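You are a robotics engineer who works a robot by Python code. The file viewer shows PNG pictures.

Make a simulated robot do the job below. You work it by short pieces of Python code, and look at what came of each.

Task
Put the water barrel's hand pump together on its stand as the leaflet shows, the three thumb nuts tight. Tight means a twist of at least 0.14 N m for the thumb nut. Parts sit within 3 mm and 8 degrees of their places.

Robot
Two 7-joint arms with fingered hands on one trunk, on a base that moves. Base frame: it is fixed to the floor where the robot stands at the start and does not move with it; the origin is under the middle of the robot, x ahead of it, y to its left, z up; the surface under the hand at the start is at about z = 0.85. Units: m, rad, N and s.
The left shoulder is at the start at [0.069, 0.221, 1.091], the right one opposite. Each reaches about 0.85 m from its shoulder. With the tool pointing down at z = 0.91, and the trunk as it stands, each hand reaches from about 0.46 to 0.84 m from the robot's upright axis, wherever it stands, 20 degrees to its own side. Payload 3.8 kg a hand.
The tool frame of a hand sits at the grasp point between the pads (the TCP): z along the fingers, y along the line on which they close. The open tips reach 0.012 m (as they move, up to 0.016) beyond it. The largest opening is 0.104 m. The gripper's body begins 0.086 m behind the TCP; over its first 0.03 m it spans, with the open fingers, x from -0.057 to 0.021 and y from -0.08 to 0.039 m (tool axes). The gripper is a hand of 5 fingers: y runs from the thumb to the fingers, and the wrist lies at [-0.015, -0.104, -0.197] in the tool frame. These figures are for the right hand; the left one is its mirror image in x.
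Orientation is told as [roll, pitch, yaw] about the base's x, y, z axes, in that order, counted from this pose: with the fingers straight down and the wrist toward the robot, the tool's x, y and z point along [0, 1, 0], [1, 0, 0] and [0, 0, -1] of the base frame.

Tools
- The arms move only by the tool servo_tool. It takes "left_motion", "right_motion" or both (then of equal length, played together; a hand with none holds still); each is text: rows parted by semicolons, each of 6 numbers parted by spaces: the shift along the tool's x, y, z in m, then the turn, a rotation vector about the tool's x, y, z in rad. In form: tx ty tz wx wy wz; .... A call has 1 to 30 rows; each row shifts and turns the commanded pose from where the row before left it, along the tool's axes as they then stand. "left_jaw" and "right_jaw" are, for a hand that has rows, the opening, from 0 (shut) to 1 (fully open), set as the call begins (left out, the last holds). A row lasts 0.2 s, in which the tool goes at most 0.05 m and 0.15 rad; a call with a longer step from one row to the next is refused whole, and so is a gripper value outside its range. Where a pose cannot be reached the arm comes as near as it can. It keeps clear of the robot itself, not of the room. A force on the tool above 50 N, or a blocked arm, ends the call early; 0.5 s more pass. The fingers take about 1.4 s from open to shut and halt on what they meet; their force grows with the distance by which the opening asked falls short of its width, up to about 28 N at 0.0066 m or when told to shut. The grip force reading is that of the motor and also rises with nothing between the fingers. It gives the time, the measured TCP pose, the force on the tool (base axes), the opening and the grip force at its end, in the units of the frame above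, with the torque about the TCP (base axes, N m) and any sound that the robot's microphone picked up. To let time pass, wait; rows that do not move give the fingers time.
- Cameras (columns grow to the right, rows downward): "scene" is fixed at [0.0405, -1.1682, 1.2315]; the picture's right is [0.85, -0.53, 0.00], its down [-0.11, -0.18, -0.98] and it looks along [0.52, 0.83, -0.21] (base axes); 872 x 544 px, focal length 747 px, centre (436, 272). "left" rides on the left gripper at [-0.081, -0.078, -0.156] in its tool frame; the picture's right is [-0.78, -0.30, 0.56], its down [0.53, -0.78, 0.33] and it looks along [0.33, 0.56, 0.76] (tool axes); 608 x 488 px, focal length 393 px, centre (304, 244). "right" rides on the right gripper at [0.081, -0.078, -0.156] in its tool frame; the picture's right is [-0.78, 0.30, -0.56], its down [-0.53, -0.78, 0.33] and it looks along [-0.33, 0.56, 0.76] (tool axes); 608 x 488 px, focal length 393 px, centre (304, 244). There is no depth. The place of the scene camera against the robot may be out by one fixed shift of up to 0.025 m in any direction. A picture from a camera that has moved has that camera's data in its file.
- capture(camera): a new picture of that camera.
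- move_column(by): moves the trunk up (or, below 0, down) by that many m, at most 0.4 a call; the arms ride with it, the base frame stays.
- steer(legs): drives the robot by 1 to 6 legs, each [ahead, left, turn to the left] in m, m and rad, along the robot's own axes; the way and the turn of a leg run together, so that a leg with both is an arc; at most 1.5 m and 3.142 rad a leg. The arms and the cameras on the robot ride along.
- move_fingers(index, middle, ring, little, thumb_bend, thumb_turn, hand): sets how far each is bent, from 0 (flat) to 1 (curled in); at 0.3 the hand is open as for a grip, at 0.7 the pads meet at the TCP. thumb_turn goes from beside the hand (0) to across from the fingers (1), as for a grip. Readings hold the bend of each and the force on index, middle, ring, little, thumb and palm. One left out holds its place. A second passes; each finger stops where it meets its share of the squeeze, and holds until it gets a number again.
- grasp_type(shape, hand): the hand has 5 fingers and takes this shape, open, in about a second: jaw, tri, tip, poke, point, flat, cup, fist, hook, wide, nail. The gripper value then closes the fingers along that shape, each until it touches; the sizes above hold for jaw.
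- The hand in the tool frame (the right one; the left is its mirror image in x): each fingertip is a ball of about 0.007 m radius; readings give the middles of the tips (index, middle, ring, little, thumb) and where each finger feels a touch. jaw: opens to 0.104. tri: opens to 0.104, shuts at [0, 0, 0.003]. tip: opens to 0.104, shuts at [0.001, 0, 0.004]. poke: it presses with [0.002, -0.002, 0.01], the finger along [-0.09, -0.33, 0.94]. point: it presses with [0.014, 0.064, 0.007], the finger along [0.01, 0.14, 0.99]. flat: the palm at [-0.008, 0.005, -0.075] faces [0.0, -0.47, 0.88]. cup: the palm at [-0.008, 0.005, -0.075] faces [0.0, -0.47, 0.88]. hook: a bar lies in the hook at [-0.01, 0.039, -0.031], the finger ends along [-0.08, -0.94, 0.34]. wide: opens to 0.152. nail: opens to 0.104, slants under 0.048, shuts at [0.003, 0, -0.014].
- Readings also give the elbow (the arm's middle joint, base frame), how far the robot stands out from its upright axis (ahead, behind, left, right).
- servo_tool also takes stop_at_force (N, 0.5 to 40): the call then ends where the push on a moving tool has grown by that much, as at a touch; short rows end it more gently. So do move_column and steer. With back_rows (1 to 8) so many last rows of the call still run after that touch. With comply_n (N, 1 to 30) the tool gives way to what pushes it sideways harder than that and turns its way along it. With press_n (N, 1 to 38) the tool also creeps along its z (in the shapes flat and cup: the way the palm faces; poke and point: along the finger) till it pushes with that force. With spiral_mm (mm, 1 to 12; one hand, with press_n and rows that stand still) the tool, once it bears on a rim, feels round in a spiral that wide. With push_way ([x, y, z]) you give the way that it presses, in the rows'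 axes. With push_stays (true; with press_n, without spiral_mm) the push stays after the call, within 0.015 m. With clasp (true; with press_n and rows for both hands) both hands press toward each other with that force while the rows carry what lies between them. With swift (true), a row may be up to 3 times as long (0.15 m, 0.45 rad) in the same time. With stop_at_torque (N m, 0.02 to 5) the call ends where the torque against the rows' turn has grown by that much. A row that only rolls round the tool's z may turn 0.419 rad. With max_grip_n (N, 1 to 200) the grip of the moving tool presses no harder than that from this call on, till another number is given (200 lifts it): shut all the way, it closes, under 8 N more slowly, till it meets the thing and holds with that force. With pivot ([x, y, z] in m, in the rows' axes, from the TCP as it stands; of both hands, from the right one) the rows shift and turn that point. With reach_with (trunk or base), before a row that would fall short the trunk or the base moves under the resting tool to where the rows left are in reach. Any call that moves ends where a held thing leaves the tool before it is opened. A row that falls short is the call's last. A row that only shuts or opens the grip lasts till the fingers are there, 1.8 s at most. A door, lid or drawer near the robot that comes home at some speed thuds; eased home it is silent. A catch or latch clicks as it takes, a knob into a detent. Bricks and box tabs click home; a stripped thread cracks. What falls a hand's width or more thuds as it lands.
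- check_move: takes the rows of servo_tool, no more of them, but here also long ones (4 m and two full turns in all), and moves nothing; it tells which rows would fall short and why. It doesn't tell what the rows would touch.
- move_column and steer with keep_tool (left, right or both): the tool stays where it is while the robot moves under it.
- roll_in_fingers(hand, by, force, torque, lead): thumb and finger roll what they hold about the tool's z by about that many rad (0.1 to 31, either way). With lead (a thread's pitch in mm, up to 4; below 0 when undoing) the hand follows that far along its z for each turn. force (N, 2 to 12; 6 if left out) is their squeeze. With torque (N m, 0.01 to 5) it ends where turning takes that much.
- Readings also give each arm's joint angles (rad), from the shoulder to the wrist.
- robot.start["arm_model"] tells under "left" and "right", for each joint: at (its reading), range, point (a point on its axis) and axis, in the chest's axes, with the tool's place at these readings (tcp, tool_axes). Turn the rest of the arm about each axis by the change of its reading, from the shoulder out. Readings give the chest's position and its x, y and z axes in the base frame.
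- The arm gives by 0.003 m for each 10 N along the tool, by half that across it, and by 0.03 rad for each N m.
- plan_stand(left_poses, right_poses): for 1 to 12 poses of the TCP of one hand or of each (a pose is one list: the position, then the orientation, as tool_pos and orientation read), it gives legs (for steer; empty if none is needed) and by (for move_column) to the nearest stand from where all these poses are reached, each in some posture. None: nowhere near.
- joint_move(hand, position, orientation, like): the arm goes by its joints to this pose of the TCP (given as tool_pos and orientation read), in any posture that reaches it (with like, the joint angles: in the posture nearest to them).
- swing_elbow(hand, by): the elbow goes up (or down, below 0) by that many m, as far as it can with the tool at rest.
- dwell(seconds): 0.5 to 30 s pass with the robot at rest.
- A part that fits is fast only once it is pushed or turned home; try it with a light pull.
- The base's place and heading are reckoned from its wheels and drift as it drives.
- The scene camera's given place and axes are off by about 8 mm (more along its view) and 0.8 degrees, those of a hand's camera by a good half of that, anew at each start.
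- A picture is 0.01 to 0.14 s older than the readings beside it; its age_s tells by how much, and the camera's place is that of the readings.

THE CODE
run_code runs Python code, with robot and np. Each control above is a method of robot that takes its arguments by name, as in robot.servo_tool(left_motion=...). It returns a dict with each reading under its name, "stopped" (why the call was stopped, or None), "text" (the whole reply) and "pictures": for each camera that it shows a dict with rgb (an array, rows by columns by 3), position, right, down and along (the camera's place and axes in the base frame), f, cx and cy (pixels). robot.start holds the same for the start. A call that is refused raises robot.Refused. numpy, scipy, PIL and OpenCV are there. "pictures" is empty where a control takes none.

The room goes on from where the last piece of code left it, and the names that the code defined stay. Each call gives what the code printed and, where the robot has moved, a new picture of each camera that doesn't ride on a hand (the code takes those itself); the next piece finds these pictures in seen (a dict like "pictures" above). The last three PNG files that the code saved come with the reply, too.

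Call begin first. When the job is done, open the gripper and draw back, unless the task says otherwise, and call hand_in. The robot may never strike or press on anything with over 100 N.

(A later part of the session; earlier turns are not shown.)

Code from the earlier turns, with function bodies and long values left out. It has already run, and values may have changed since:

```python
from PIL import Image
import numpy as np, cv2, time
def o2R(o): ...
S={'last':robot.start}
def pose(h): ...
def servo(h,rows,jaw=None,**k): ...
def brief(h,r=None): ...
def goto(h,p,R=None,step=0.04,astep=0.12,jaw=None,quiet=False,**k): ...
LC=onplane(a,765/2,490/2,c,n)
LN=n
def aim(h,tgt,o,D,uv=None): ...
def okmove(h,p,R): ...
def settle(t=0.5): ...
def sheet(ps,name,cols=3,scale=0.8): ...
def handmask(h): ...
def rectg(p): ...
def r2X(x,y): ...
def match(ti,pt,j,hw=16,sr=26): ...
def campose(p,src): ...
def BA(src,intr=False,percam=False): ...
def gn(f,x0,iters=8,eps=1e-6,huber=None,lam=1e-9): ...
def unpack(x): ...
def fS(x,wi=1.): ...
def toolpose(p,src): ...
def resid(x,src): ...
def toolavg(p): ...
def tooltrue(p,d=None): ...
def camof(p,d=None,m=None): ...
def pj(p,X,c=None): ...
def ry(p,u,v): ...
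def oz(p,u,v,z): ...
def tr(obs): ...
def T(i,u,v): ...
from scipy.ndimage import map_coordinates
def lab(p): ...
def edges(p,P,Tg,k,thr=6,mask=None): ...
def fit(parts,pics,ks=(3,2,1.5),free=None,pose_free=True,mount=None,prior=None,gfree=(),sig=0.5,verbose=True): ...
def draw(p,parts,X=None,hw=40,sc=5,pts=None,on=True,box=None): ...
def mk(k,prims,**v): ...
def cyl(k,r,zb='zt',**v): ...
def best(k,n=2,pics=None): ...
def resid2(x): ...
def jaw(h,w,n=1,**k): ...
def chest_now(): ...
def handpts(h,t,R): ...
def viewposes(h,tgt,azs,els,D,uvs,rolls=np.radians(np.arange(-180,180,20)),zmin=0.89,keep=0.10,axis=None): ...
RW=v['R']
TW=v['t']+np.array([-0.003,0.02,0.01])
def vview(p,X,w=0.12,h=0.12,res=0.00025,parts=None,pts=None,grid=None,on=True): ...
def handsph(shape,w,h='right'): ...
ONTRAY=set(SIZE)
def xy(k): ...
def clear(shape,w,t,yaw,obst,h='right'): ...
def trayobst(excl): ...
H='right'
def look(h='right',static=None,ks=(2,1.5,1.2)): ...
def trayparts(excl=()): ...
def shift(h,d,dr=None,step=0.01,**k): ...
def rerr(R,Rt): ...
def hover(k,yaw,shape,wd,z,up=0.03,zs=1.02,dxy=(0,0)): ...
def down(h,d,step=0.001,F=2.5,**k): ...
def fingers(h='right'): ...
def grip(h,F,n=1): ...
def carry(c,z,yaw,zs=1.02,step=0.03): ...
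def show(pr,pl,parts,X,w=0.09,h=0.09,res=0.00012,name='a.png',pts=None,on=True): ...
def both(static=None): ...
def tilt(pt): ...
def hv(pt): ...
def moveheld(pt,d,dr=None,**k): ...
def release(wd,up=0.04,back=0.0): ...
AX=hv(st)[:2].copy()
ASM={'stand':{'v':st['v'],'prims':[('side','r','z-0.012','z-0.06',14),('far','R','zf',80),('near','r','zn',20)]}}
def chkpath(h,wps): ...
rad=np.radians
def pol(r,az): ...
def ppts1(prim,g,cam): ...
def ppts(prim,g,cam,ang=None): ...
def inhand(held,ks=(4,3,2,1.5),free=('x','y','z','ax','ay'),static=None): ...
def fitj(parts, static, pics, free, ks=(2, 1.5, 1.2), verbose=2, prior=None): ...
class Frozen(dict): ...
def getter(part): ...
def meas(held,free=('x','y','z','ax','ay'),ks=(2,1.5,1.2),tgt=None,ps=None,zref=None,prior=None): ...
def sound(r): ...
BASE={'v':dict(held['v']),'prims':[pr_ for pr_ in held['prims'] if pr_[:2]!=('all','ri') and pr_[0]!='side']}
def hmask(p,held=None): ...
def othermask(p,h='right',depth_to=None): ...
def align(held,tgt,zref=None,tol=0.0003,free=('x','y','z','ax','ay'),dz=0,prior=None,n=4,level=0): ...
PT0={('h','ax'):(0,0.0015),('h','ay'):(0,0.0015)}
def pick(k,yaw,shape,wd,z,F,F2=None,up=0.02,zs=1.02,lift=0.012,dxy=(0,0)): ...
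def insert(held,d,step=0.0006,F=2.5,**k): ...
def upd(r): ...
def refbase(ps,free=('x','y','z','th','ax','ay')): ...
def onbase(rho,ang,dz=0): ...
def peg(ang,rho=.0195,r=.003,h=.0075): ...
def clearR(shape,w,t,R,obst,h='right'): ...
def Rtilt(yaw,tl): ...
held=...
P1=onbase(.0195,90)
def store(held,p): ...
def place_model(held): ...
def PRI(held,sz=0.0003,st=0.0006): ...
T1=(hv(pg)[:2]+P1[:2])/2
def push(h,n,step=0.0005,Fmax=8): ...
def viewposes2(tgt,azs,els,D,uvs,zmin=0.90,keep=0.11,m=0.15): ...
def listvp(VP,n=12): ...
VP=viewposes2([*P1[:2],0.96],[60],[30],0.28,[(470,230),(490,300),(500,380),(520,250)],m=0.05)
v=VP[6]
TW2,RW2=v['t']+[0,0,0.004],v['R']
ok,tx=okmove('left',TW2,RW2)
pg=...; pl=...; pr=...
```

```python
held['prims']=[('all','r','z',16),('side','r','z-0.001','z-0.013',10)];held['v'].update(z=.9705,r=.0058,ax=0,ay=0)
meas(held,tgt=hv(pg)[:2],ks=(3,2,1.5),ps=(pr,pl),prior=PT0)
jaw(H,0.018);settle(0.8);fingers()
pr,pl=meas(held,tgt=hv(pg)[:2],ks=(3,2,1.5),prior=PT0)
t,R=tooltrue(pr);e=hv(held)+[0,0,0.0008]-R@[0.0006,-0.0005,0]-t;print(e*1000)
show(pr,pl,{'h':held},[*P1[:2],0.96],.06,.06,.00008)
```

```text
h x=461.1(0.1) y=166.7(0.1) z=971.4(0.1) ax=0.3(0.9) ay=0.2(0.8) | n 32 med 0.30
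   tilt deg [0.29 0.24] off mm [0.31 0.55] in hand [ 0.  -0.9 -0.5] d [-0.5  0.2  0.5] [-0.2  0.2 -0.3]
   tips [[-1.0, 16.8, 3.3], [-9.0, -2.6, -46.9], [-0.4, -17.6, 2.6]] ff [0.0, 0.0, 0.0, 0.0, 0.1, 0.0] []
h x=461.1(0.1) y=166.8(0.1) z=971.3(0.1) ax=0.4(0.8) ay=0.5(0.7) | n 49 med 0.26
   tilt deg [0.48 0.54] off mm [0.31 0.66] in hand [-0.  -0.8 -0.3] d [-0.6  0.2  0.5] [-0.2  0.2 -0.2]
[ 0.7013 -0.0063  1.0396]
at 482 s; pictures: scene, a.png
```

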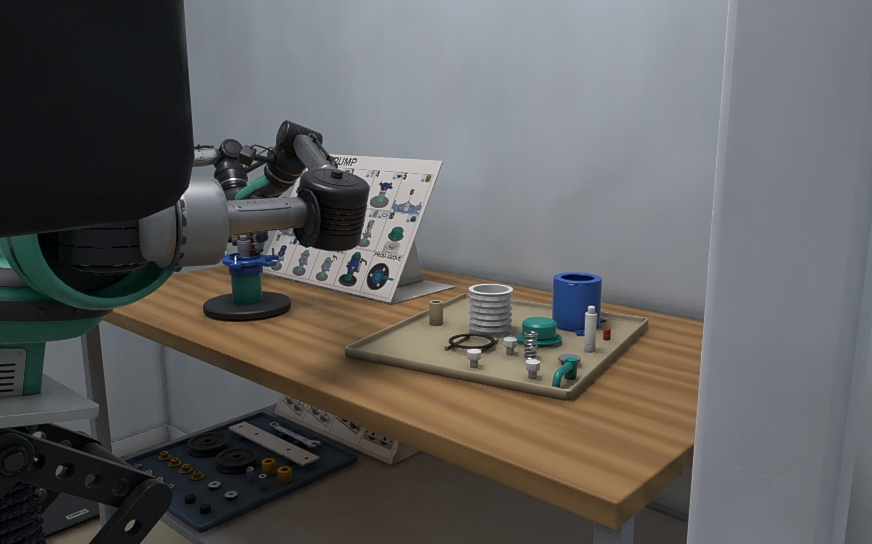

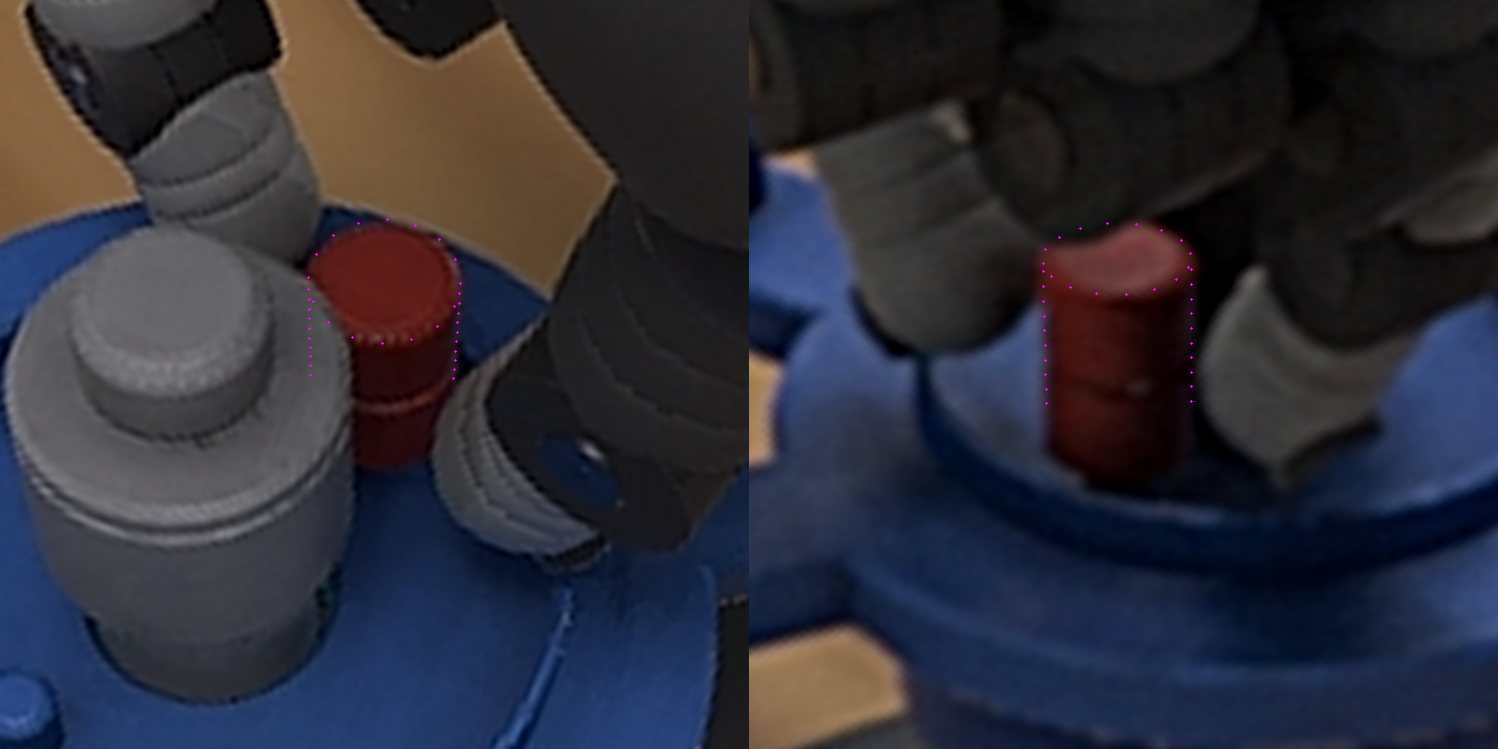

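```python
shift(H,e);settle()
grip(H,5);grip(H,15)
push(H,14,0.0008,12);fingers()
pr,pl=meas(held,tgt=hv(pg)[:2],ks=(4,3,2,1.5),prior=PT0)
show(pr,pl,{'h':held},[*P1[:2],0.96],.06,.06,.00008)
```

```text
right t 484.4 p [0.4614, 0.1666, 0.9724] o [0.035, -0.035, 1.981] F [-1.4, -0.1, -0.3] T [-0.01, 0.0, 0.01] w 0.0056 g 4.9 stop None
   tips [[1.0, 11.3, 4.5], [-9.0, -3.2, -55.2], [-0.4, -11.7, 3.4]] ff [5.4, 0.1, 0.0, 0.0, 5.5, 0.0] [('right_touch', [[0.0001, 0.0053, 0.0041], None, None, None, [-0.0002, -0.005, 0.0042]])]
right t 485.6 p [0.4614, 0.1666, 0.9724] o [0.035, -0.035, 1.981] F [-1.0, 0.6, -0.4] T [0.04, -0.01, 0.01] w 0.0049 g 15.0 stop None
   tips [[2.0, 10.8, 3.8], [-9.5, -3.4, -58.2], [-0.9, -10.2, 2.3]] ff [14.6, 0.0, 0.0, 0.0, 14.5, 0.0] [('right_touch', [[0.001, 0.0072, 0.0035], None, None, None, [0.0009, -0.0049, 0.0025]])]
  p [0.4615, 0.1664, 0.9724] F [0.13, -0.12, 0.41] 
  p [0.4619, 0.1665, 0.9721] F [0.28, -1.08, 0.57] 
  p [0.461, 0.1661, 0.9707] F [0.54, -0.46, 2.81] 
  p [0.4611, 0.1661, 0.9707] F [0.33, -0.33, 3.07] 
  p [0.4606, 0.1663, 0.9704] F [0.62, -0.95, 4.54] 
  p [0.4606, 0.1663, 0.9703] F [0.44, -1.08, 4.46] 
  p [0.46, 0.1667, 0.9703] F [0.24, -1.01, 5.79] 
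  p [0.4593, 0.1668, 0.9688] F [0.9, -0.51, 6.75] 
  p [0.4589, 0.1669, 0.9685] F [1.54, -1.65, 7.39] 
  p [0.4591, 0.1669, 0.9683] F [0.86, -0.72, 7.7] 
  p [0.461, 0.1668, 0.9677] F [0.47, -0.4, 7.84] 
  p [0.461, 0.1669, 0.9676] F [0.79, -0.46, 9.38] 
  p [0.4609, 0.1669, 0.9675] F [0.3, -0.5, 9.26] 
   *** 498.4 heard: snap
  p [0.4612, 0.1678, 0.9647] F [0.25, -0.88, 7.3] 
   tips [[1.3, 9.9, 4.2], [-9.5, -3.4, -58.2], [1.4, -11.5, 3.5]] ff [17.1, 0.0, 0.0, 0.0, 20.0, 0.1] [('right_touch', [[0.0014, 0.0063, 0.0045], None, None, None, [-0.0002, -0.0066, 0.0044]])]
h x=461.5(0.2) y=166.9(0.3) z=969.2(0.3) ax=0.1(1.3) ay=0.3(1.2) | n 19 med 0.29
   tilt deg [0.07 0.3 ] off mm [0.68 0.78] in hand [-0.3 -1.  -4. ] d [ 0.7  0.2 -0. ] [ 0.6 -0.1 -0.3]
at 498 s; pictures: scene, a.png
```

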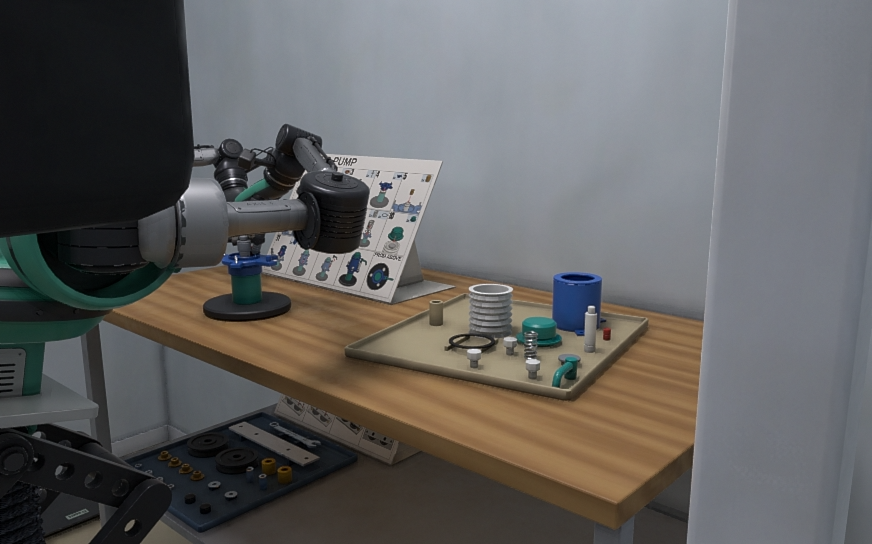

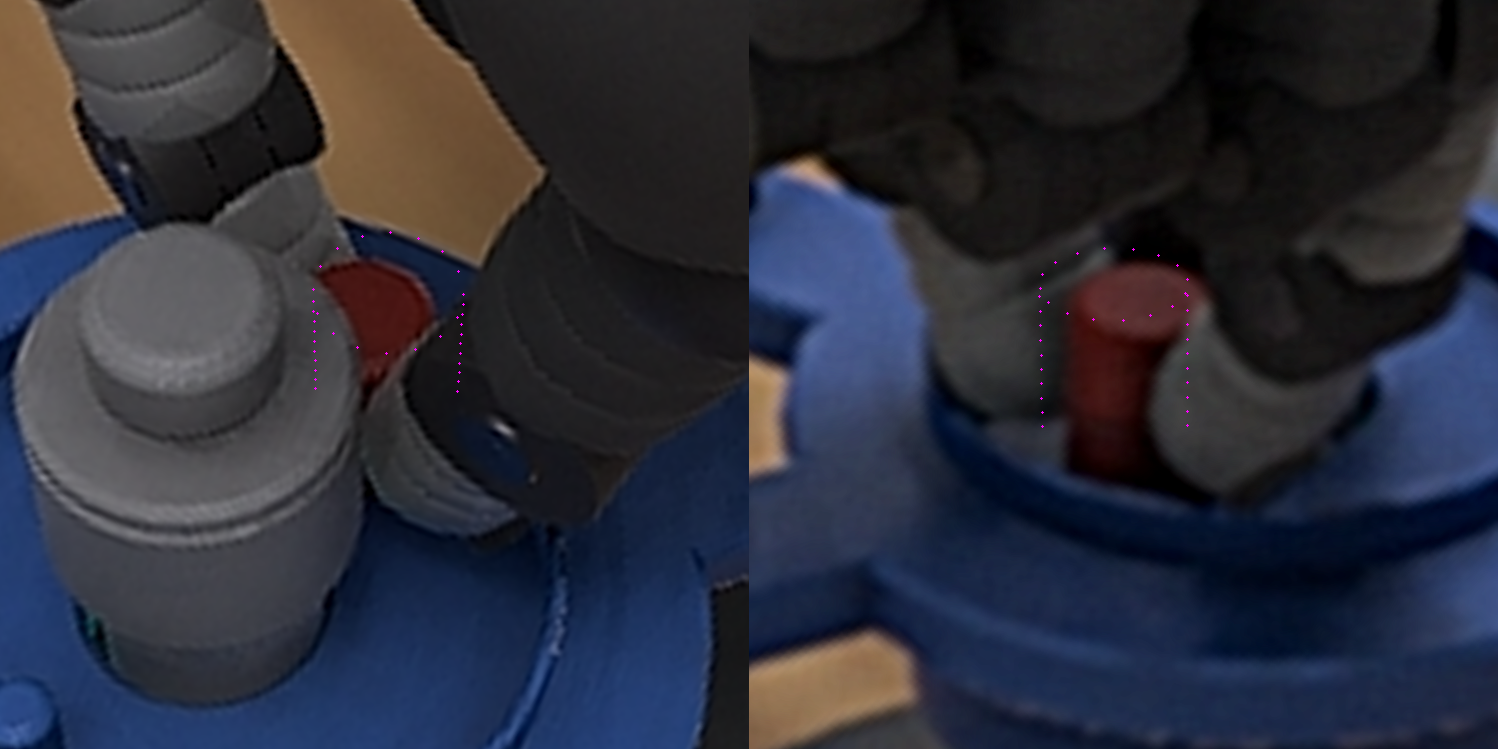

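```python
def relax(h='right',Fz=1.0,n=10):
    for i in range(n):
        r=settle();F=r[h+'_mean force']
        if F[2]<Fz: break
        down(h,-min(0.002,max(0.0006,F[2]*0.00045)),0.001,None)
    print('relaxed',F)
relax()
release(0.018,0.05)
held['v']['z']=.965
refbase(both());pg=peg(90,h=.008);held['v'].update(x=pg['v']['x'],y=pg['v']['y'])
pr,pl=meas(held,tgt=hv(pg)[:2],ks=(3,2,1.5),prior=PT0)
show(pr,pl,{'h':held,'p2':peg(-90,h=.008)},[*AX,0.96],.08,.07,.0001)
```

```text
relaxed [-0.38, -0.43, 0.04]
   tips [[0.0, 17.1, 4.2], [-8.1, -4.2, -47.2], [1.3, -17.3, 3.1]] ff [1.0, 0.1, 0.0, 0.0, 2.9, 0.0] [('right_touch', [[0.0015, 0.0176, 0.0104], None, None, None, [-0.0049, -0.02, 0.0111]])]
right t 508.4 p [0.4615, 0.1675, 1.0163] o [0.034, -0.033, 1.982] F [-0.6, 0.3, -0.3] T [0.0, 0.0, 0.0] w 0.0192 g 0.1 stop None
b x=443.0(0.1) y=157.1(0.1) z=948.4(0.2) th=-57.0(0.1) ax=-0.4(0.1) ay=0.4(0.2) | n 193 med 0.44
   base off [ 0.62 -0.53] z 0.9484 th -65.36 tilt [-0.48  0.49]
h x=458.8(0.2) y=165.6(0.2) z=965.4(0.2) ax=-0.1(1.1) ay=0.1(0.9) | n 30 med 0.69
   tilt deg [-0.1   0.07] off mm [-1.94  0.34] in hand [ 0.9 -2.8 51.1] d [-0.1  0.1  0. ] [-0.5  1.  -0.1]
at 508 s; pictures: scene, a.png
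```

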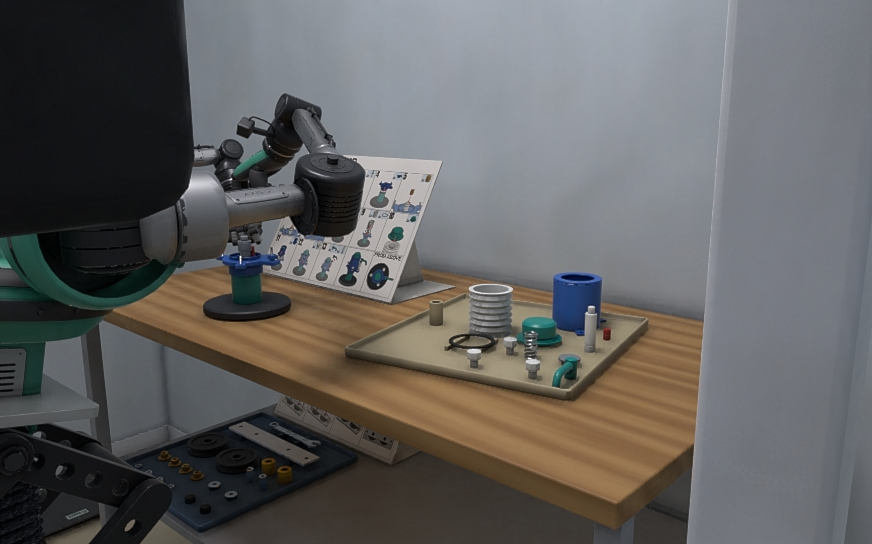

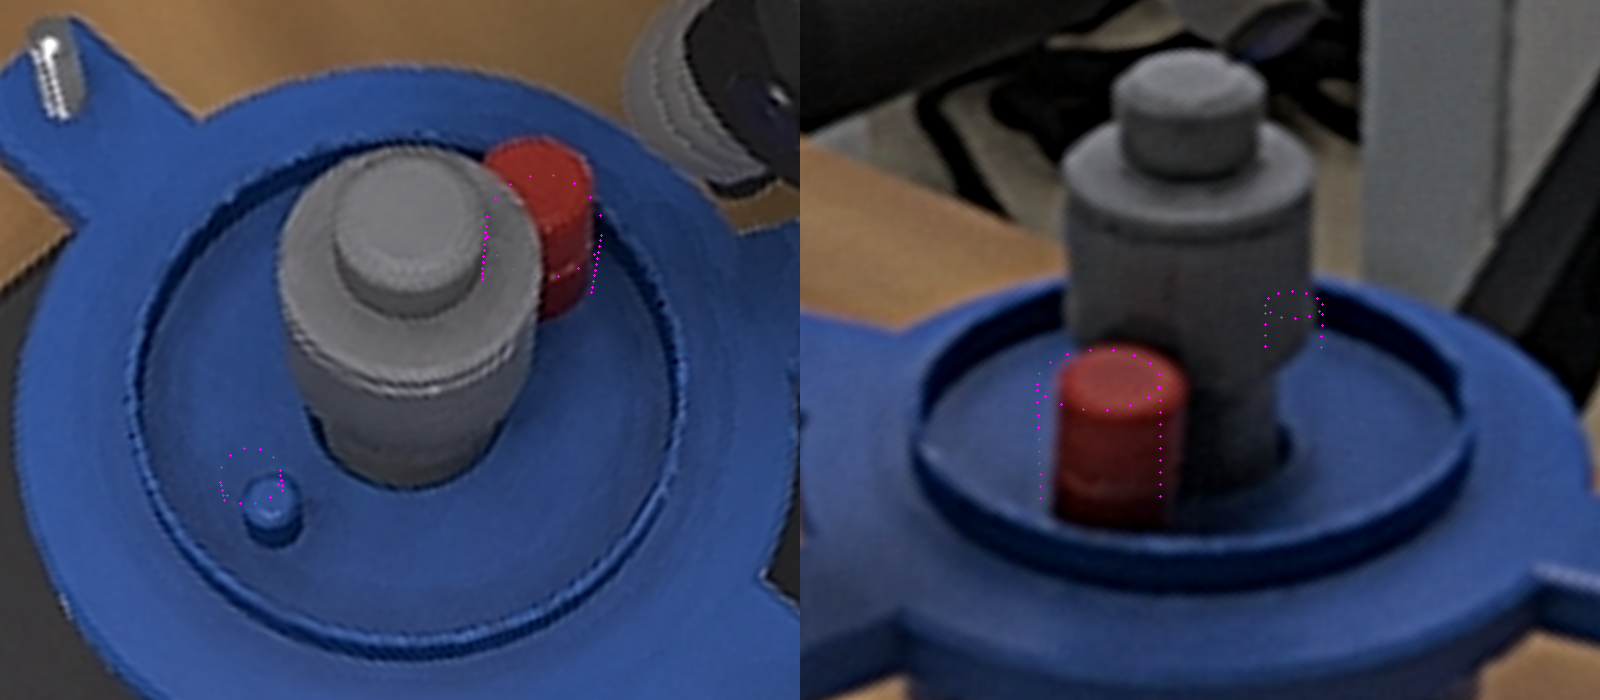

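```python
def escore(p,part,prims=None,k=0.6):
    im=lab(p);sc=0;g=getter(part);cam=camof(p)[0]
    for pr_ in prims or part['prims']:
        P,Tg=ppts(pr_,g,cam);uv=pj(p,P);t=pj(p,P+Tg*1e-4)-uv;t/=np.linalg.norm(t,axis=1)[:,None]+1e-12;nr=np.c_[t[:,1],-t[:,0]]
        ok=(uv[:,0]>3)&(uv[:,0]<im.shape[1]-4)&(uv[:,1]>3)&(uv[:,1]<im.shape[0]-4)
        if p.get('mask') is not None: ok&=p['mask'][np.clip(uv[:,1],0,im.shape[0]-1).astype(int),np.clip(uv[:,0],0,im.shape[1]-1).astype(int)]>0
        f=lambda Q:np.stack([map_coordinates(im[...,c],[Q[:,1],Q[:,0]],order=1,mode='nearest') for c in range(3)],-1)
        sc+=np.minimum(np.linalg.norm(f(uv+nr*1.2)-f(uv-nr*1.2),axis=1),50)[ok].sum()
    return sc
def scanth(part,ps,rng_=25,prims=None):
    th0=part['v']['th'];prims=prims or [q for q in part['prims'] if q[0] in('arm','at')];out=[]
    ds=np.arange(-rng_,rng_+.1,0.7)
    for d in ds:
        part['v']['th']=th0+rad(d)*.05;out.append(sum(escore(p,part,prims) for p in ps))
    part['v']['th']=th0+rad(ds[int(np.argmax(out))])*.05
def refbase(ps,free=('x','y','z','th','ax','ay'),scan=25):
    for p in ps: p['d']=np.zeros(6);fit({'s':ASM['stand']},[p],ks=(2,1.5,1.2),free=(),verbose=False)
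    if scan: scanth(BASE,ps,scan)
    fitj({'b':BASE},{'stand':ASM['stand']},list(ps),free,prior={('b',n):(0,.0004) for n in('ax','ay') if n in free});print('   base off',((hv(BASE)[:2]-AX)*1000).round(2),'z %.4f th %.2f'%(BASE['v']['z'],np.degrees(BASE['v']['th']/.05)),'tilt',np.degrees(tilt(BASE)[:2]).round(2))
refbase((pr,pl));pg=peg(90,h=.008);held['v'].update(x=pg['v']['x'],y=pg['v']['y'],z=.966)
held['prims']=[('all','r','z',16),('side','r','z-0.001','z-0.011',10)]
pr,pl=meas(held,tgt=hv(pg)[:2],ks=(3,2,1.5),ps=(pr,pl))
show(pr,pl,{'h':held,'p2':peg(-90,h=.008)},[*AX,0.96],.08,.07,.0001)
```

```text
b x=443.0(0.1) y=156.9(0.1) z=948.4(0.1) th=-48.5(0.1) ax=0.0(0.1) ay=0.2(0.1) | n 300 med 0.28
   base off [ 0.57 -0.74] z 0.9484 th -55.61 tilt [0.01 0.24]
h x=458.5(0.1) y=169.4(0.1) z=967.0(0.1) ax=-3.6(1.0) ay=-2.7(0.8) | n 70 med 0.18
   tilt deg [-4.09 -3.09] off mm [-0.5  1.5] in hand [-0.4  1.  49.6] d [-0.2 -0.   0.1] [-0.3  1.2  0. ]
at 508 s; pictures: a.png
```

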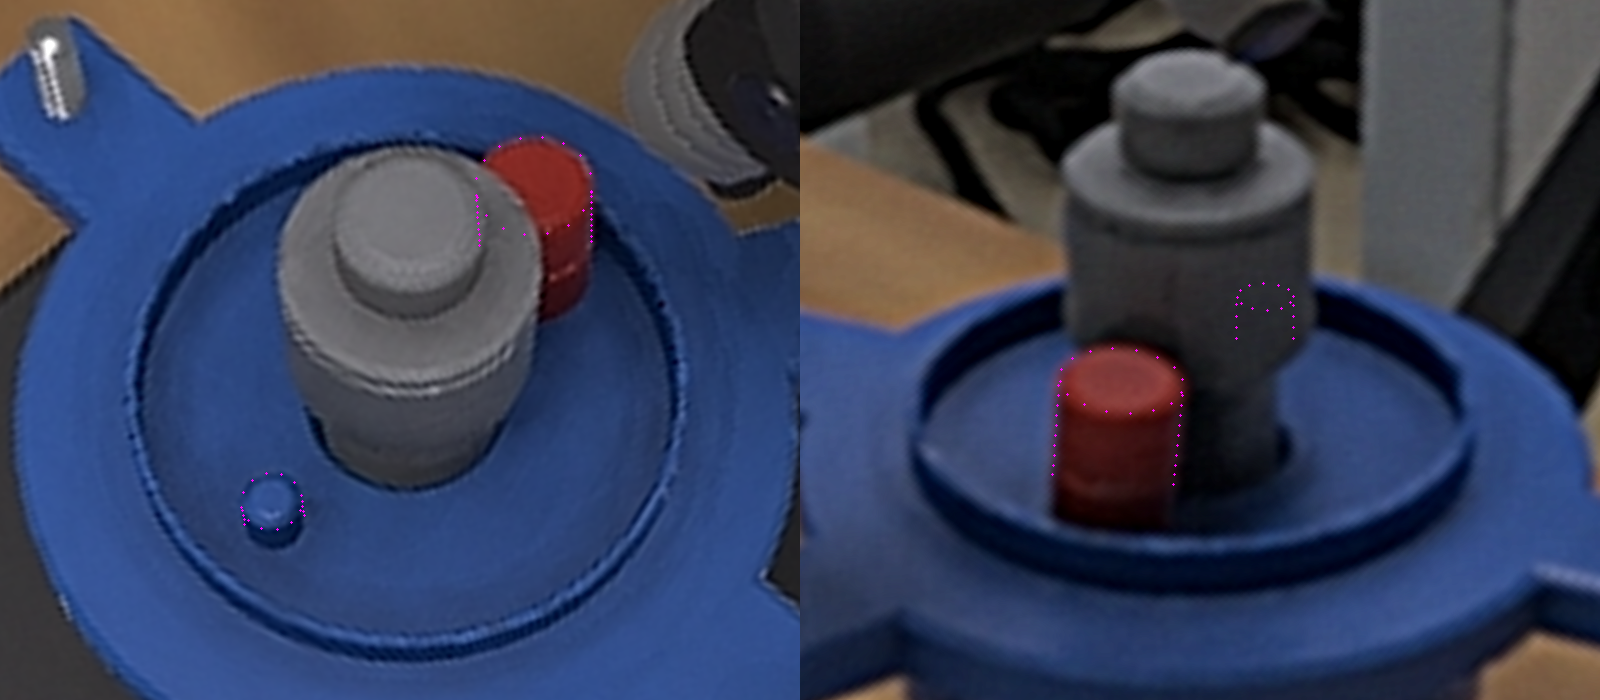

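```python
ps=[pl]
goto(H,[*AX,1.04],[0,0,1.2],step=0.01,astep=0.08,quiet=True)
for t_,yaw in (([.415,.135,1.02],0.0),([.44,.15,1.02],-0.5)):
    if not okmove(H,t_,[0,0,yaw])[0]: print('skip');continue
    goto(H,t_,[0,0,yaw],step=0.01,astep=0.08,quiet=True);settle();ps.append(look(H,ASM))
held['prims']=[('all','r','z',16),('side','r','z-0.001','z-0.012',10)]
fitj({'h':held},ASM,ps+[pr],('x','y','z','ax','ay','r'));print(np.degrees(tilt(held)),(hv(held)-hv(pg))*1000)
held['prims']+=[('near','r','z-L',16)]
sheet([vview(p,hv(held)-[0,0,.008],.04,.04,.00007,{'h':held}) for p in ps],'a.png',3,1)
```

```text
h x=458.6(0.1) y=169.3(0.1) z=966.9(0.1) ax=-4.0(0.6) ay=-1.8(0.5) r=5.9(0.0) | n 136 med 0.27
[-4.5273 -2.0173  0.    ] [-0.4732  1.4081 10.5066]
at 517 s; pictures: scene, a.png
```

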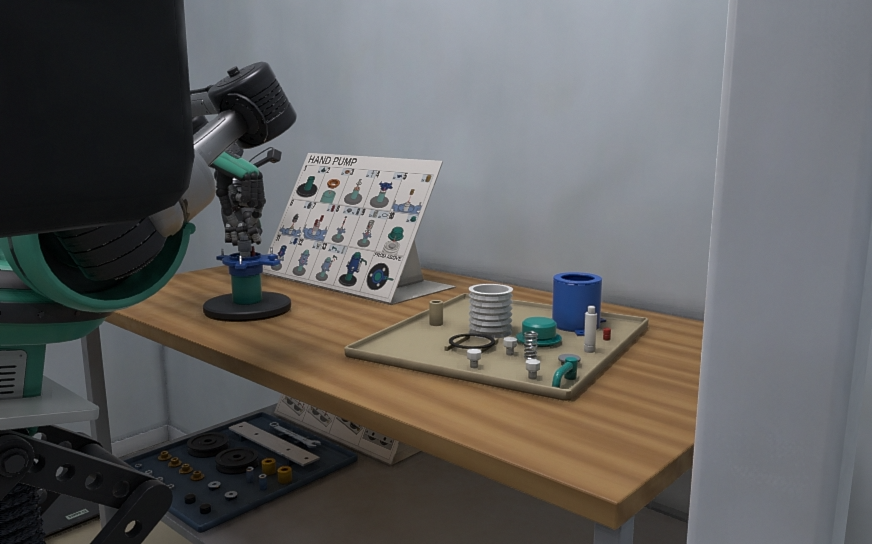

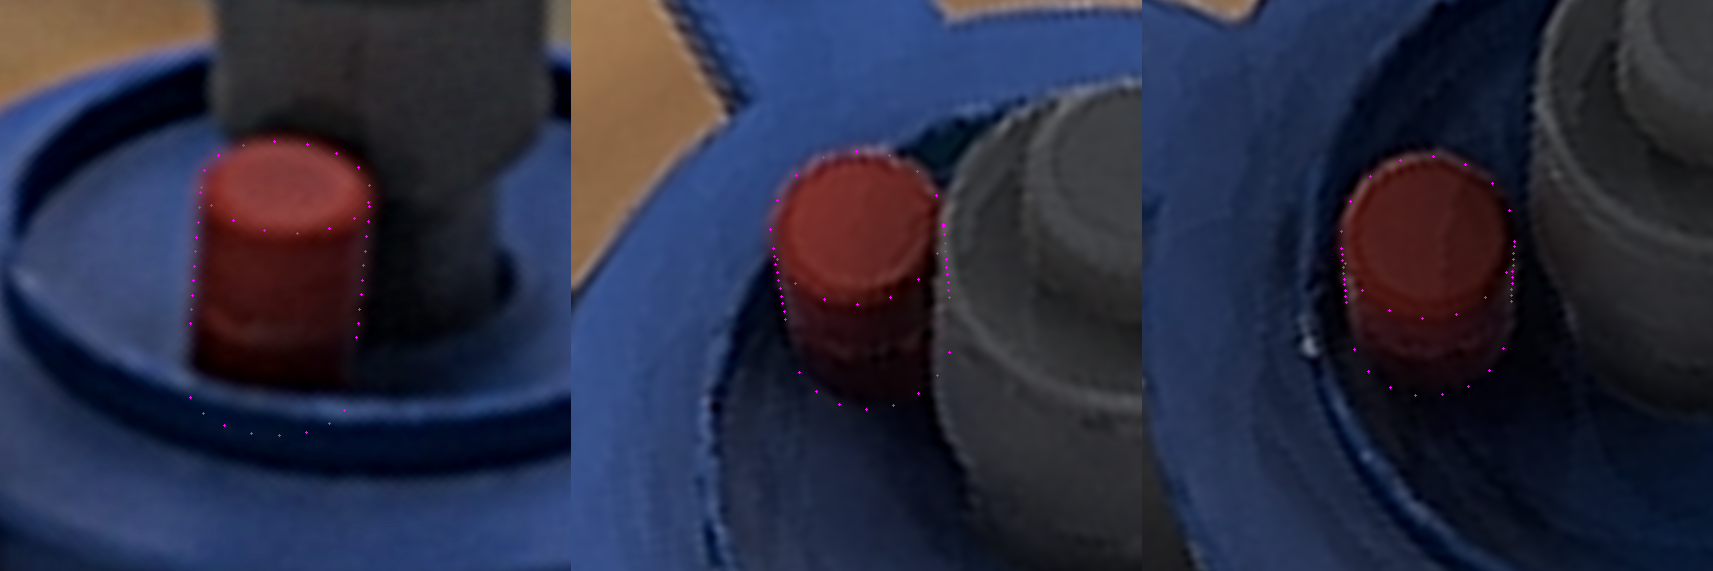

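```python
RED1={'v':dict(held['v']),'prims':held['prims'][:2]}
yw=BASE['v']['th']/.05+np.pi;out=np.array([np.cos(yw-np.pi/2),np.sin(yw-np.pi/2),0])
goto(H,[*AX,1.04],[0,0,1.0],step=0.01,astep=0.08,quiet=True)
servo(H,[np.zeros(6)],jaw=0,max_grip_n=12);settle();fingers()
Rp=o2R([0,0,yw]);tp_=np.array(S['last']['right_fingertips'])[[0,4]].mean(0);print(tp_)
tg=np.array([*((hv(RED1)[:2]+hv(pg)[:2])/2),0])+0.0012*out-Rp@[tp_[0],tp_[1],0]
goto(H,[*tg[:2],1.03],Rp,step=0.01,astep=0.08,quiet=True)
goto(H,[*tg[:2],1.003],Rp,step=0.004,quiet=True,stop_at_force=2.5);settle()
pr=look(H,ASM);t,R=tooltrue(pr);print((tg-t)[:2]*1000);shift(H,[*(tg-t)[:2],0])
r=down(H,0.019,0.002,2);settle();brief(H);fingers()
pr,pl=both();t,R=tooltrue(pr);print((tg-t)[:2]*1000,t)
show(pr,pl,{'h':RED1},hv(RED1),.06,.06,.00008)
```

```text
tips [[2.3, 2.5, 5.0], [-7.6, -3.3, -57.2], [-0.5, -6.1, 2.5]] ff [0.0, 0.0, 0.0, 0.0, 0.0, 0.0] []
[ 0.0009 -0.0018  0.0037]
[ 1.0614 -0.1725]
right t 536.5 p [0.4589, 0.1707, 0.9834] o [0.001, -0.003, 2.168] F [0.7, -0.3, -0.4] T [-0.01, 0.02, -0.01] w 0.0 g 11.8 stop None
   tips [[2.3, 2.5, 5.0], [-7.6, -3.3, -57.2], [-0.5, -6.1, 2.5]] ff [0.0, 0.0, 0.0, 0.0, 0.1, 0.0] []
[ 0.5219 -0.2235] [0.459  0.1715 0.9843]
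at 537 s; pictures: scene, a.png
```

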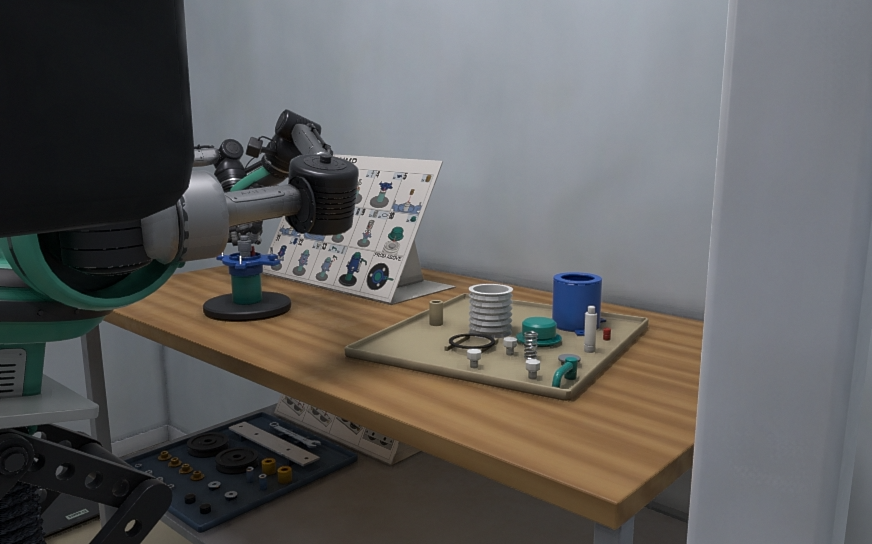

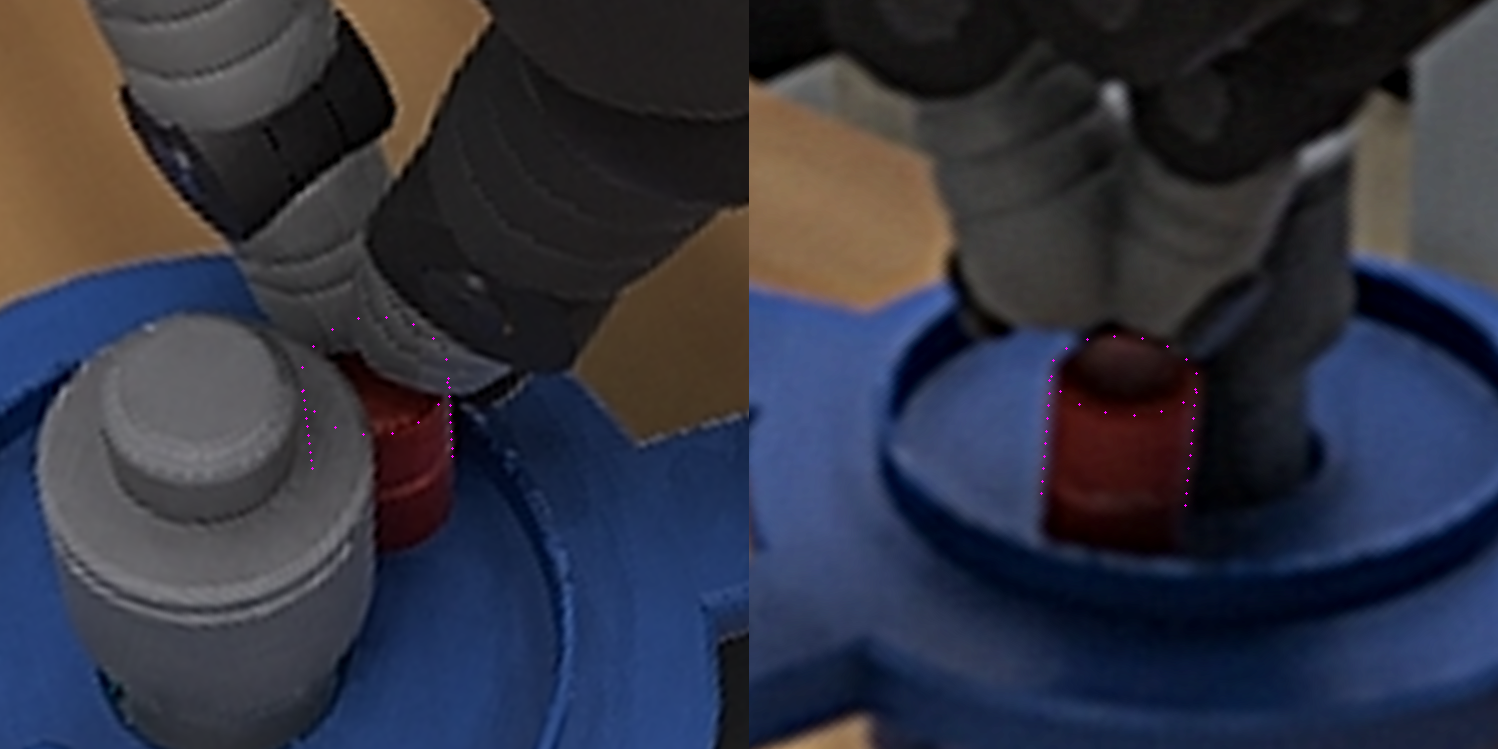

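```python
t,R=pose(H);shift(H,R@[0,-0.004,0]+[0.0004,0,0]);settle()
r=down(H,0.008,0.0006,2);settle();brief(H);fingers()
push(H,10,0.001,12);fingers()
relax();down(H,-0.01,0.002,None);down(H,-0.025,0.005,None);settle()
pr,pl=both();refbase((pr,pl),scan=12);pg=peg(90,h=.008)
held={'v':dict(RED1['v'],x=pg['v']['x'],y=pg['v']['y'],ax=0,ay=0),'prims':RED1['prims']}
meas(held,tgt=hv(pg)[:2],ks=(3,2,1.5),ps=(pr,pl))
show(pr,pl,{'h':held},hv(held)-[0,0,.008],.05,.05,.00007)
```

```text
right t 540.5 p [0.4627, 0.1679, 0.9783] o [-0.001, -0.003, 2.168] F [0.4, 0.3, 1.0] T [0.03, -0.02, 0.0] w 0.0 g 11.7 stop None
   tips [[2.3, 2.5, 5.0], [-7.6, -3.3, -57.2], [-0.5, -6.1, 2.5]] ff [0.0, 0.0, 0.0, 0.0, 0.0, 0.0] []
  p [0.4627, 0.168, 0.9781] F [-0.32, -0.01, 3.11] 
  p [0.4627, 0.168, 0.9781] F [-0.16, 0.03, 3.07] 
  p [0.4625, 0.1682, 0.9778] F [-0.1, -0.35, 3.91] 
  p [0.4606, 0.1679, 0.9792] F [-0.25, 0.24, 5.99] 
  p [0.4607, 0.1678, 0.9791] F [-0.26, 0.38, 7.91] 
  p [0.4607, 0.1677, 0.979] F [-0.78, 0.35, 9.19] 
  p [0.4609, 0.1677, 0.9789] F [0.0, 0.01, 9.37] 
  p [0.4607, 0.1675, 0.9788] F [0.31, 0.54, 11.07] 
  p [0.4609, 0.1671, 0.9781] F [-0.11, 0.76, 13.12] 
   tips [[2.3, 1.3, 3.9], [-7.6, -3.3, -57.2], [-1.9, -6.5, 3.1]] ff [0.0, 0.1, 0.1, 0.0, 0.1, 0.0] []
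relaxed [-0.12, -0.45, -0.46]
b x=443.2(0.1) y=157.4(0.1) z=948.5(0.1) th=-56.0(0.1) ax=-0.1(0.1) ay=0.2(0.1) | n 302 med 0.23
   base off [ 0.82 -0.22] z 0.9485 th -64.15 tilt [-0.14  0.25]
h x=459.6(0.1) y=167.0(0.1) z=966.8(0.1) ax=-1.7(0.9) ay=-3.9(0.7) | n 63 med 0.17
   tilt deg [-1.98 -4.47] off mm [-1.11  1.06] in hand [ 2.2  0.6 47.9] d [-1.2  1.4 -0.1] [0.5 0.6 0.1]
at 559 s; pictures: scene, a.png
```

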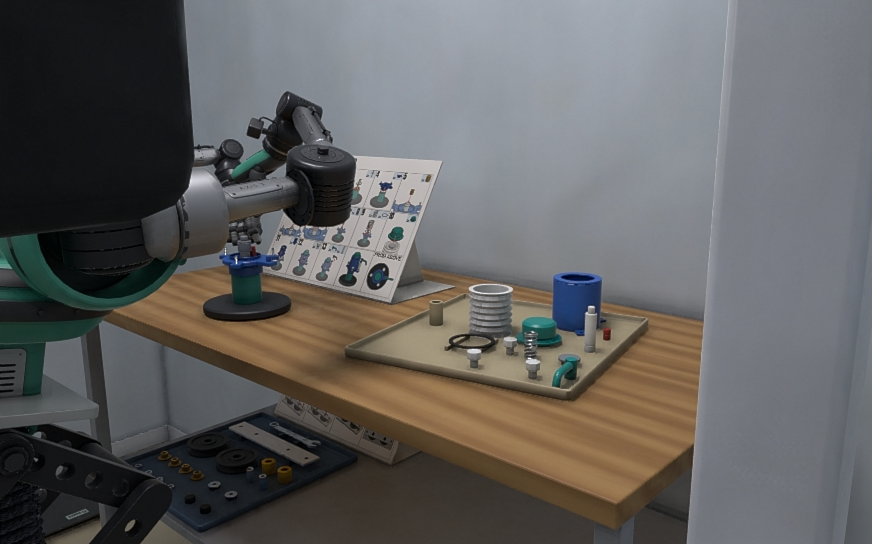

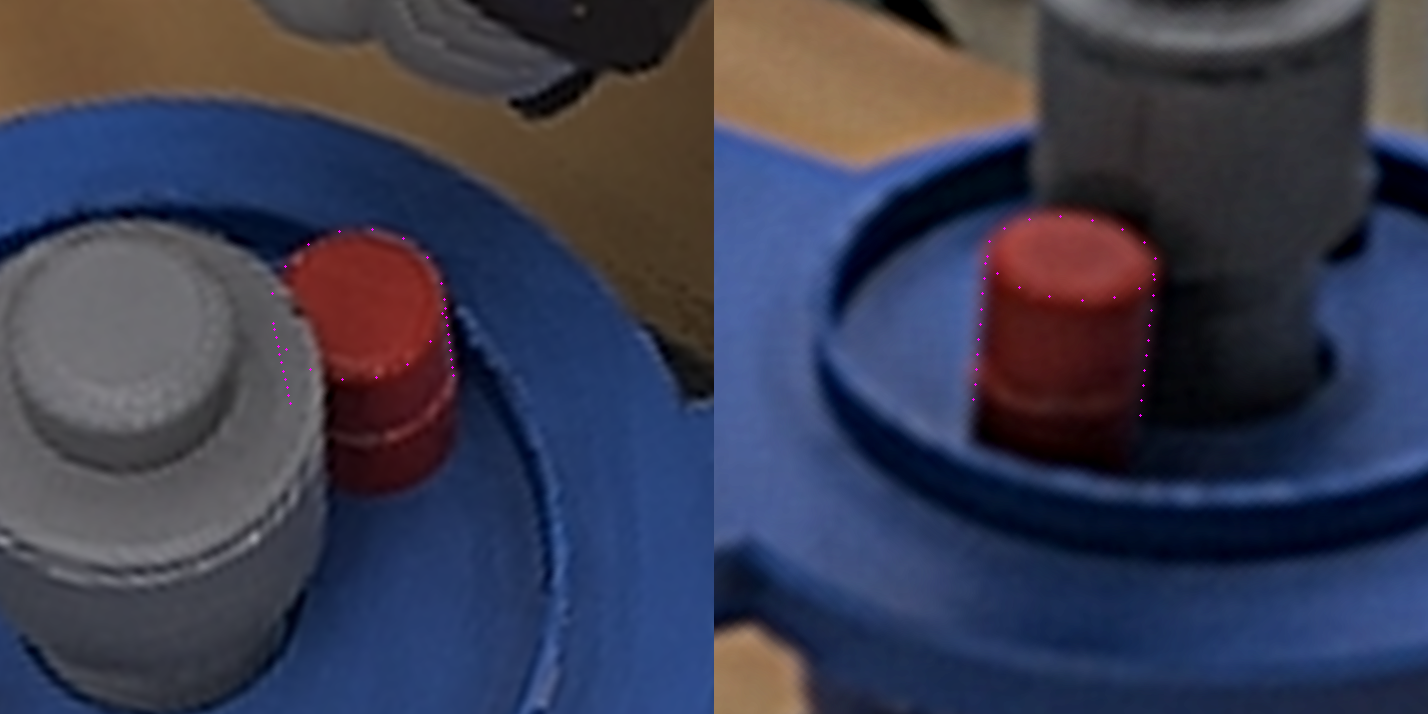

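```python
P2=onbase(.0195,-90)
for az in(150,165):
    VP=viewposes2([*P2[:2],0.965],[az],[24,32],0.27,[(470,230),(490,300),(450,160),(400,130)],m=0.1);print(az,len(VP));listvp(VP,7)
```

```text
150 2
1 150 24 (450, 160) [0.35  0.264 0.941] m 0.14 da 0.110 zmin 0.902 leaf 0.224 rot 1.51 [-0.14  0.38  1.08]
0 150 24 (490, 300) [0.377 0.264 0.977] m 0.10 da 0.114 zmin 0.918 leaf 0.223 rot 1.64 [-0.15  0.36  1.01]
165 0
at 559 s; pictures: none, as the robot has not moved
```

```python
goto(H,[*pose(H)[0][:2],1.05],None,step=0.01,quiet=True)
goto('left',TW,RW,step=0.012,astep=0.06,stop_at_force=5)
TL=rad(-13);Rt=Rtilt(0.0,TL)
goto(H,[0.62,-0.1,1.05],[0,0,0.5],astep=0.1,quiet=True,jaw=0.024/0.104)
tg=np.array([*xy('red2'),.8693])-Rt@[0.0008,-0.0005,.0036]
print(clearR('tip',.024,tg,Rt,trayobst(['red2'])))
print(chkpath(H,[(tg+[0,0,.13],Rt),(tg,Rt)]))
goto(H,tg+[-0.03,0,0.14],Rt,step=0.03,quiet=True);goto(H,tg+[0,0,0.09],Rt,step=0.015,quiet=True)
goto(H,tg+[0,0,0.02],Rt,step=0.005,stop_at_force=3);settle()
p=look(H,trayparts());t,R=tooltrue(p);print((tg+[0,0,.02]-t)*1000,rerr(R,Rt),S['last']['right_joint angles'])
Image.fromarray(draw(p,trayparts(),box=(0,0,608,488),sc=2)).save('a.png')
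```

```text
left t 566.5 p [0.347, 0.2825, 0.9931] o [-0.423, 1.493, 1.357] F [-0.8, -0.5, -0.1] T [-0.01, 0.0, 0.01] w 0.0959 g 0.1 stop None
   err [ 0.0012 -0.0007  0.0001] ang 0.005
{'spring': np.float64(106.5), 'housing': np.float64(15.3), 'nut2': np.float64(124.2), 'oring': np.float64(142.5), 'riser': np.float64(28.1), 'spout': np.float64(146.1), 'plate': np.float64(101.2), 'nut1': np.float64(189.4), 'button': np.float64(37.2), 'bellows': np.float64(84.1), 'nut3': np.float64(166.2), 'holder': np.float64(212.2)}
every row is in reach
right t 577.3 p [0.8697, -0.3398, 0.8925] o [-0.229, -0.002, -0.003] F [0.1, 0.1, -0.1] T [0.02, -0.01, 0.0] w 0.0214 g 0.0 stop None
   err [ 0.     -0.0002 -0.0005] ang 0.004
[-1.2285  0.3812 -0.4704] [0.0023 0.0019 0.0025] [1.765, 0.668, -1.559, 0.635, 1.155, -1.004, 0.309]
at 578 s; pictures: scene, a.png
```

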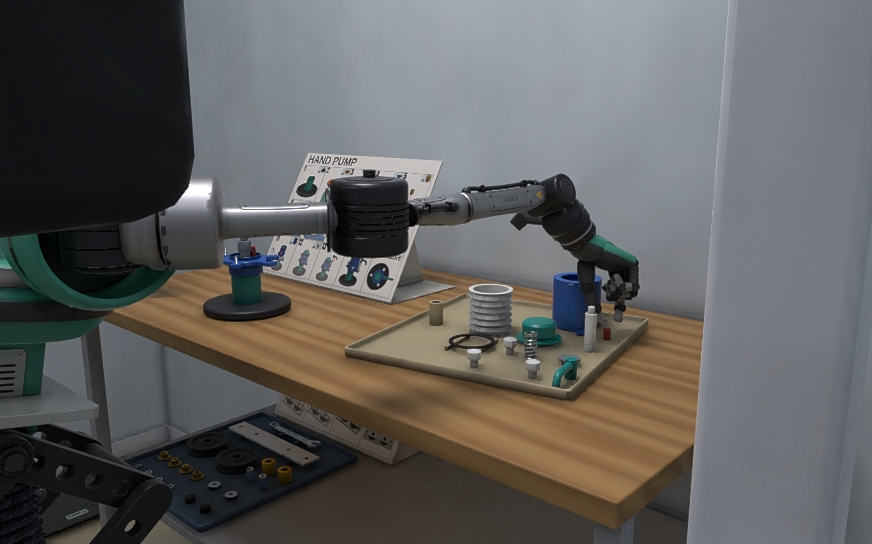

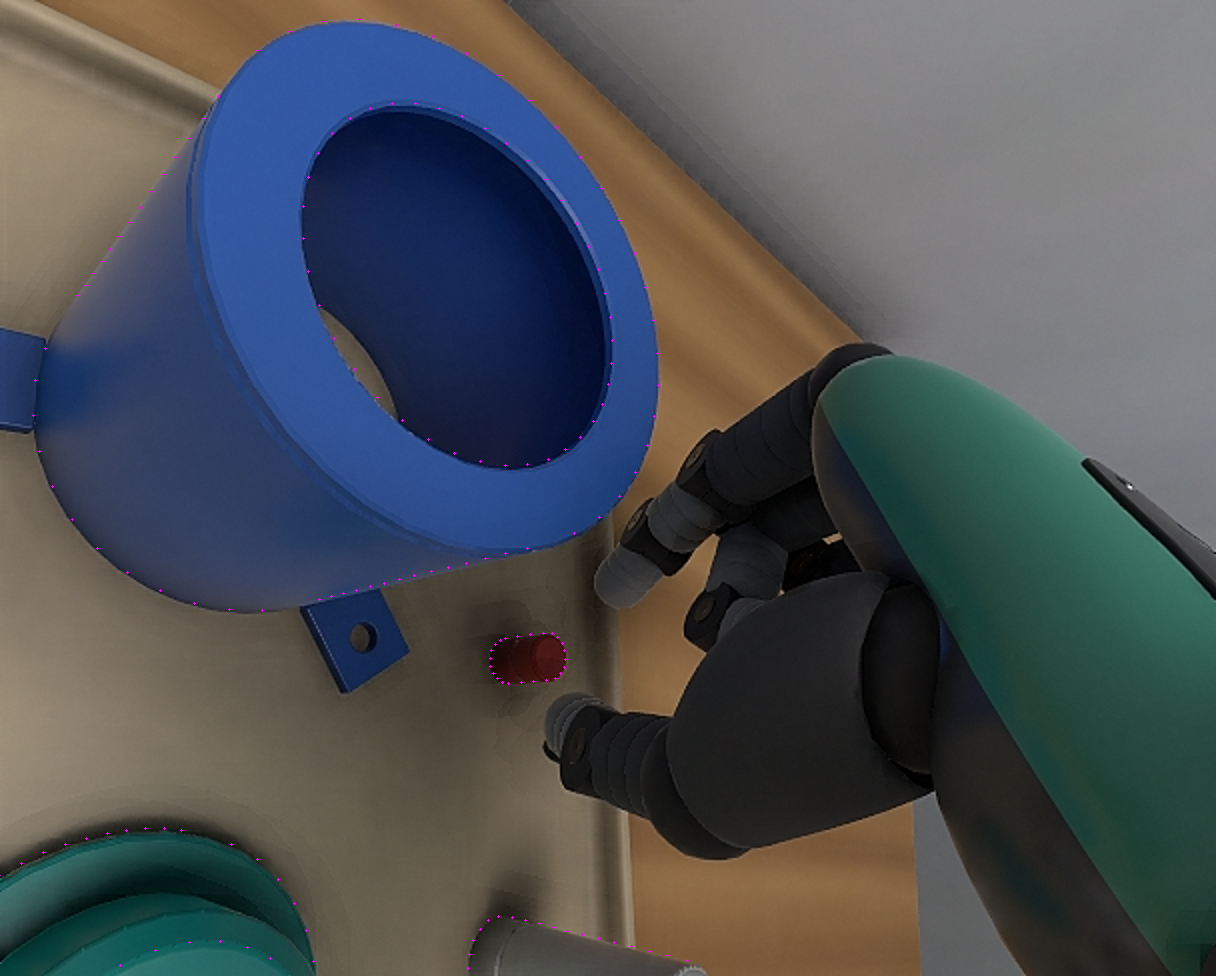

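```python
shift(H,[*(tg-t)[:2],0]);r=down(H,t[2]-tg[2],0.002,2.5);settle();brief(H)
for it in range(3):
    p=look(H,trayparts());t,R=tooltrue(p);e=tg-t;print((e*1000).round(2))
    if np.abs(e).max()<0.0006 or it==2: break
    shift(H,e);settle()
if not r['stopped']:
    grip(H,5);ONTRAY.discard('red2');down(H,-0.012,0.002,None);settle(0.8);fingers()
    t,R=pose(H);c=t+R@[0.0008,-0.0005,.0036]
    held={'v':dict(x=c[0],y=c[1],z=c[2]+0.003,ax=0,ay=0,r=.0059,L=.017),'prims':[('far','r','z',16),('side','r','z-0.001','z-L',10),('near','r','z-L',16)]}
    p=inhand(held,free=('x','y'),static=trayparts());Image.fromarray(draw(p,{'o':held},t,60,6)).save('a.png')
```

```text
right t 581.6 p [0.8696, -0.34, 0.8735] o [-0.229, -0.002, -0.003] F [0.8, -0.1, -0.1] T [0.05, 0.0, -0.02] w 0.0214 g 0.0 stop None
[-0.55  0.25 -0.11]
right t 583.4 p [0.8696, -0.34, 0.874] o [-0.229, -0.002, -0.003] F [0.5, -0.1, 0.8] T [-0.01, -0.01, 0.02] w 0.002 g 4.7 stop None
   tips [[2.0, 10.0, 4.9], [-9.2, -3.5, -55.5], [0.0, -12.4, 2.6]] ff [6.5, 0.1, 0.0, 0.0, 6.2, 0.1] [('right_touch', [[0.0009, 0.0043, 0.0053], None, None, None, [0.0003, -0.0055, 0.0038]])]
   tips [[2.0, 10.0, 4.9], [-9.2, -1.5, -55.8], [0.0, -12.4, 2.6]] ff [6.4, 0.0, 0.1, 0.1, 6.4, 0.0] [('right_touch', [[0.0025, 0.0057, 0.0057], None, None, None, [0.0011, -0.0065, 0.0035]])]
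in hand mm [ 1.7 -1.8 -0.1] tilt [0. 0.] th 0.0
at 586 s; pictures: scene, a.png
```

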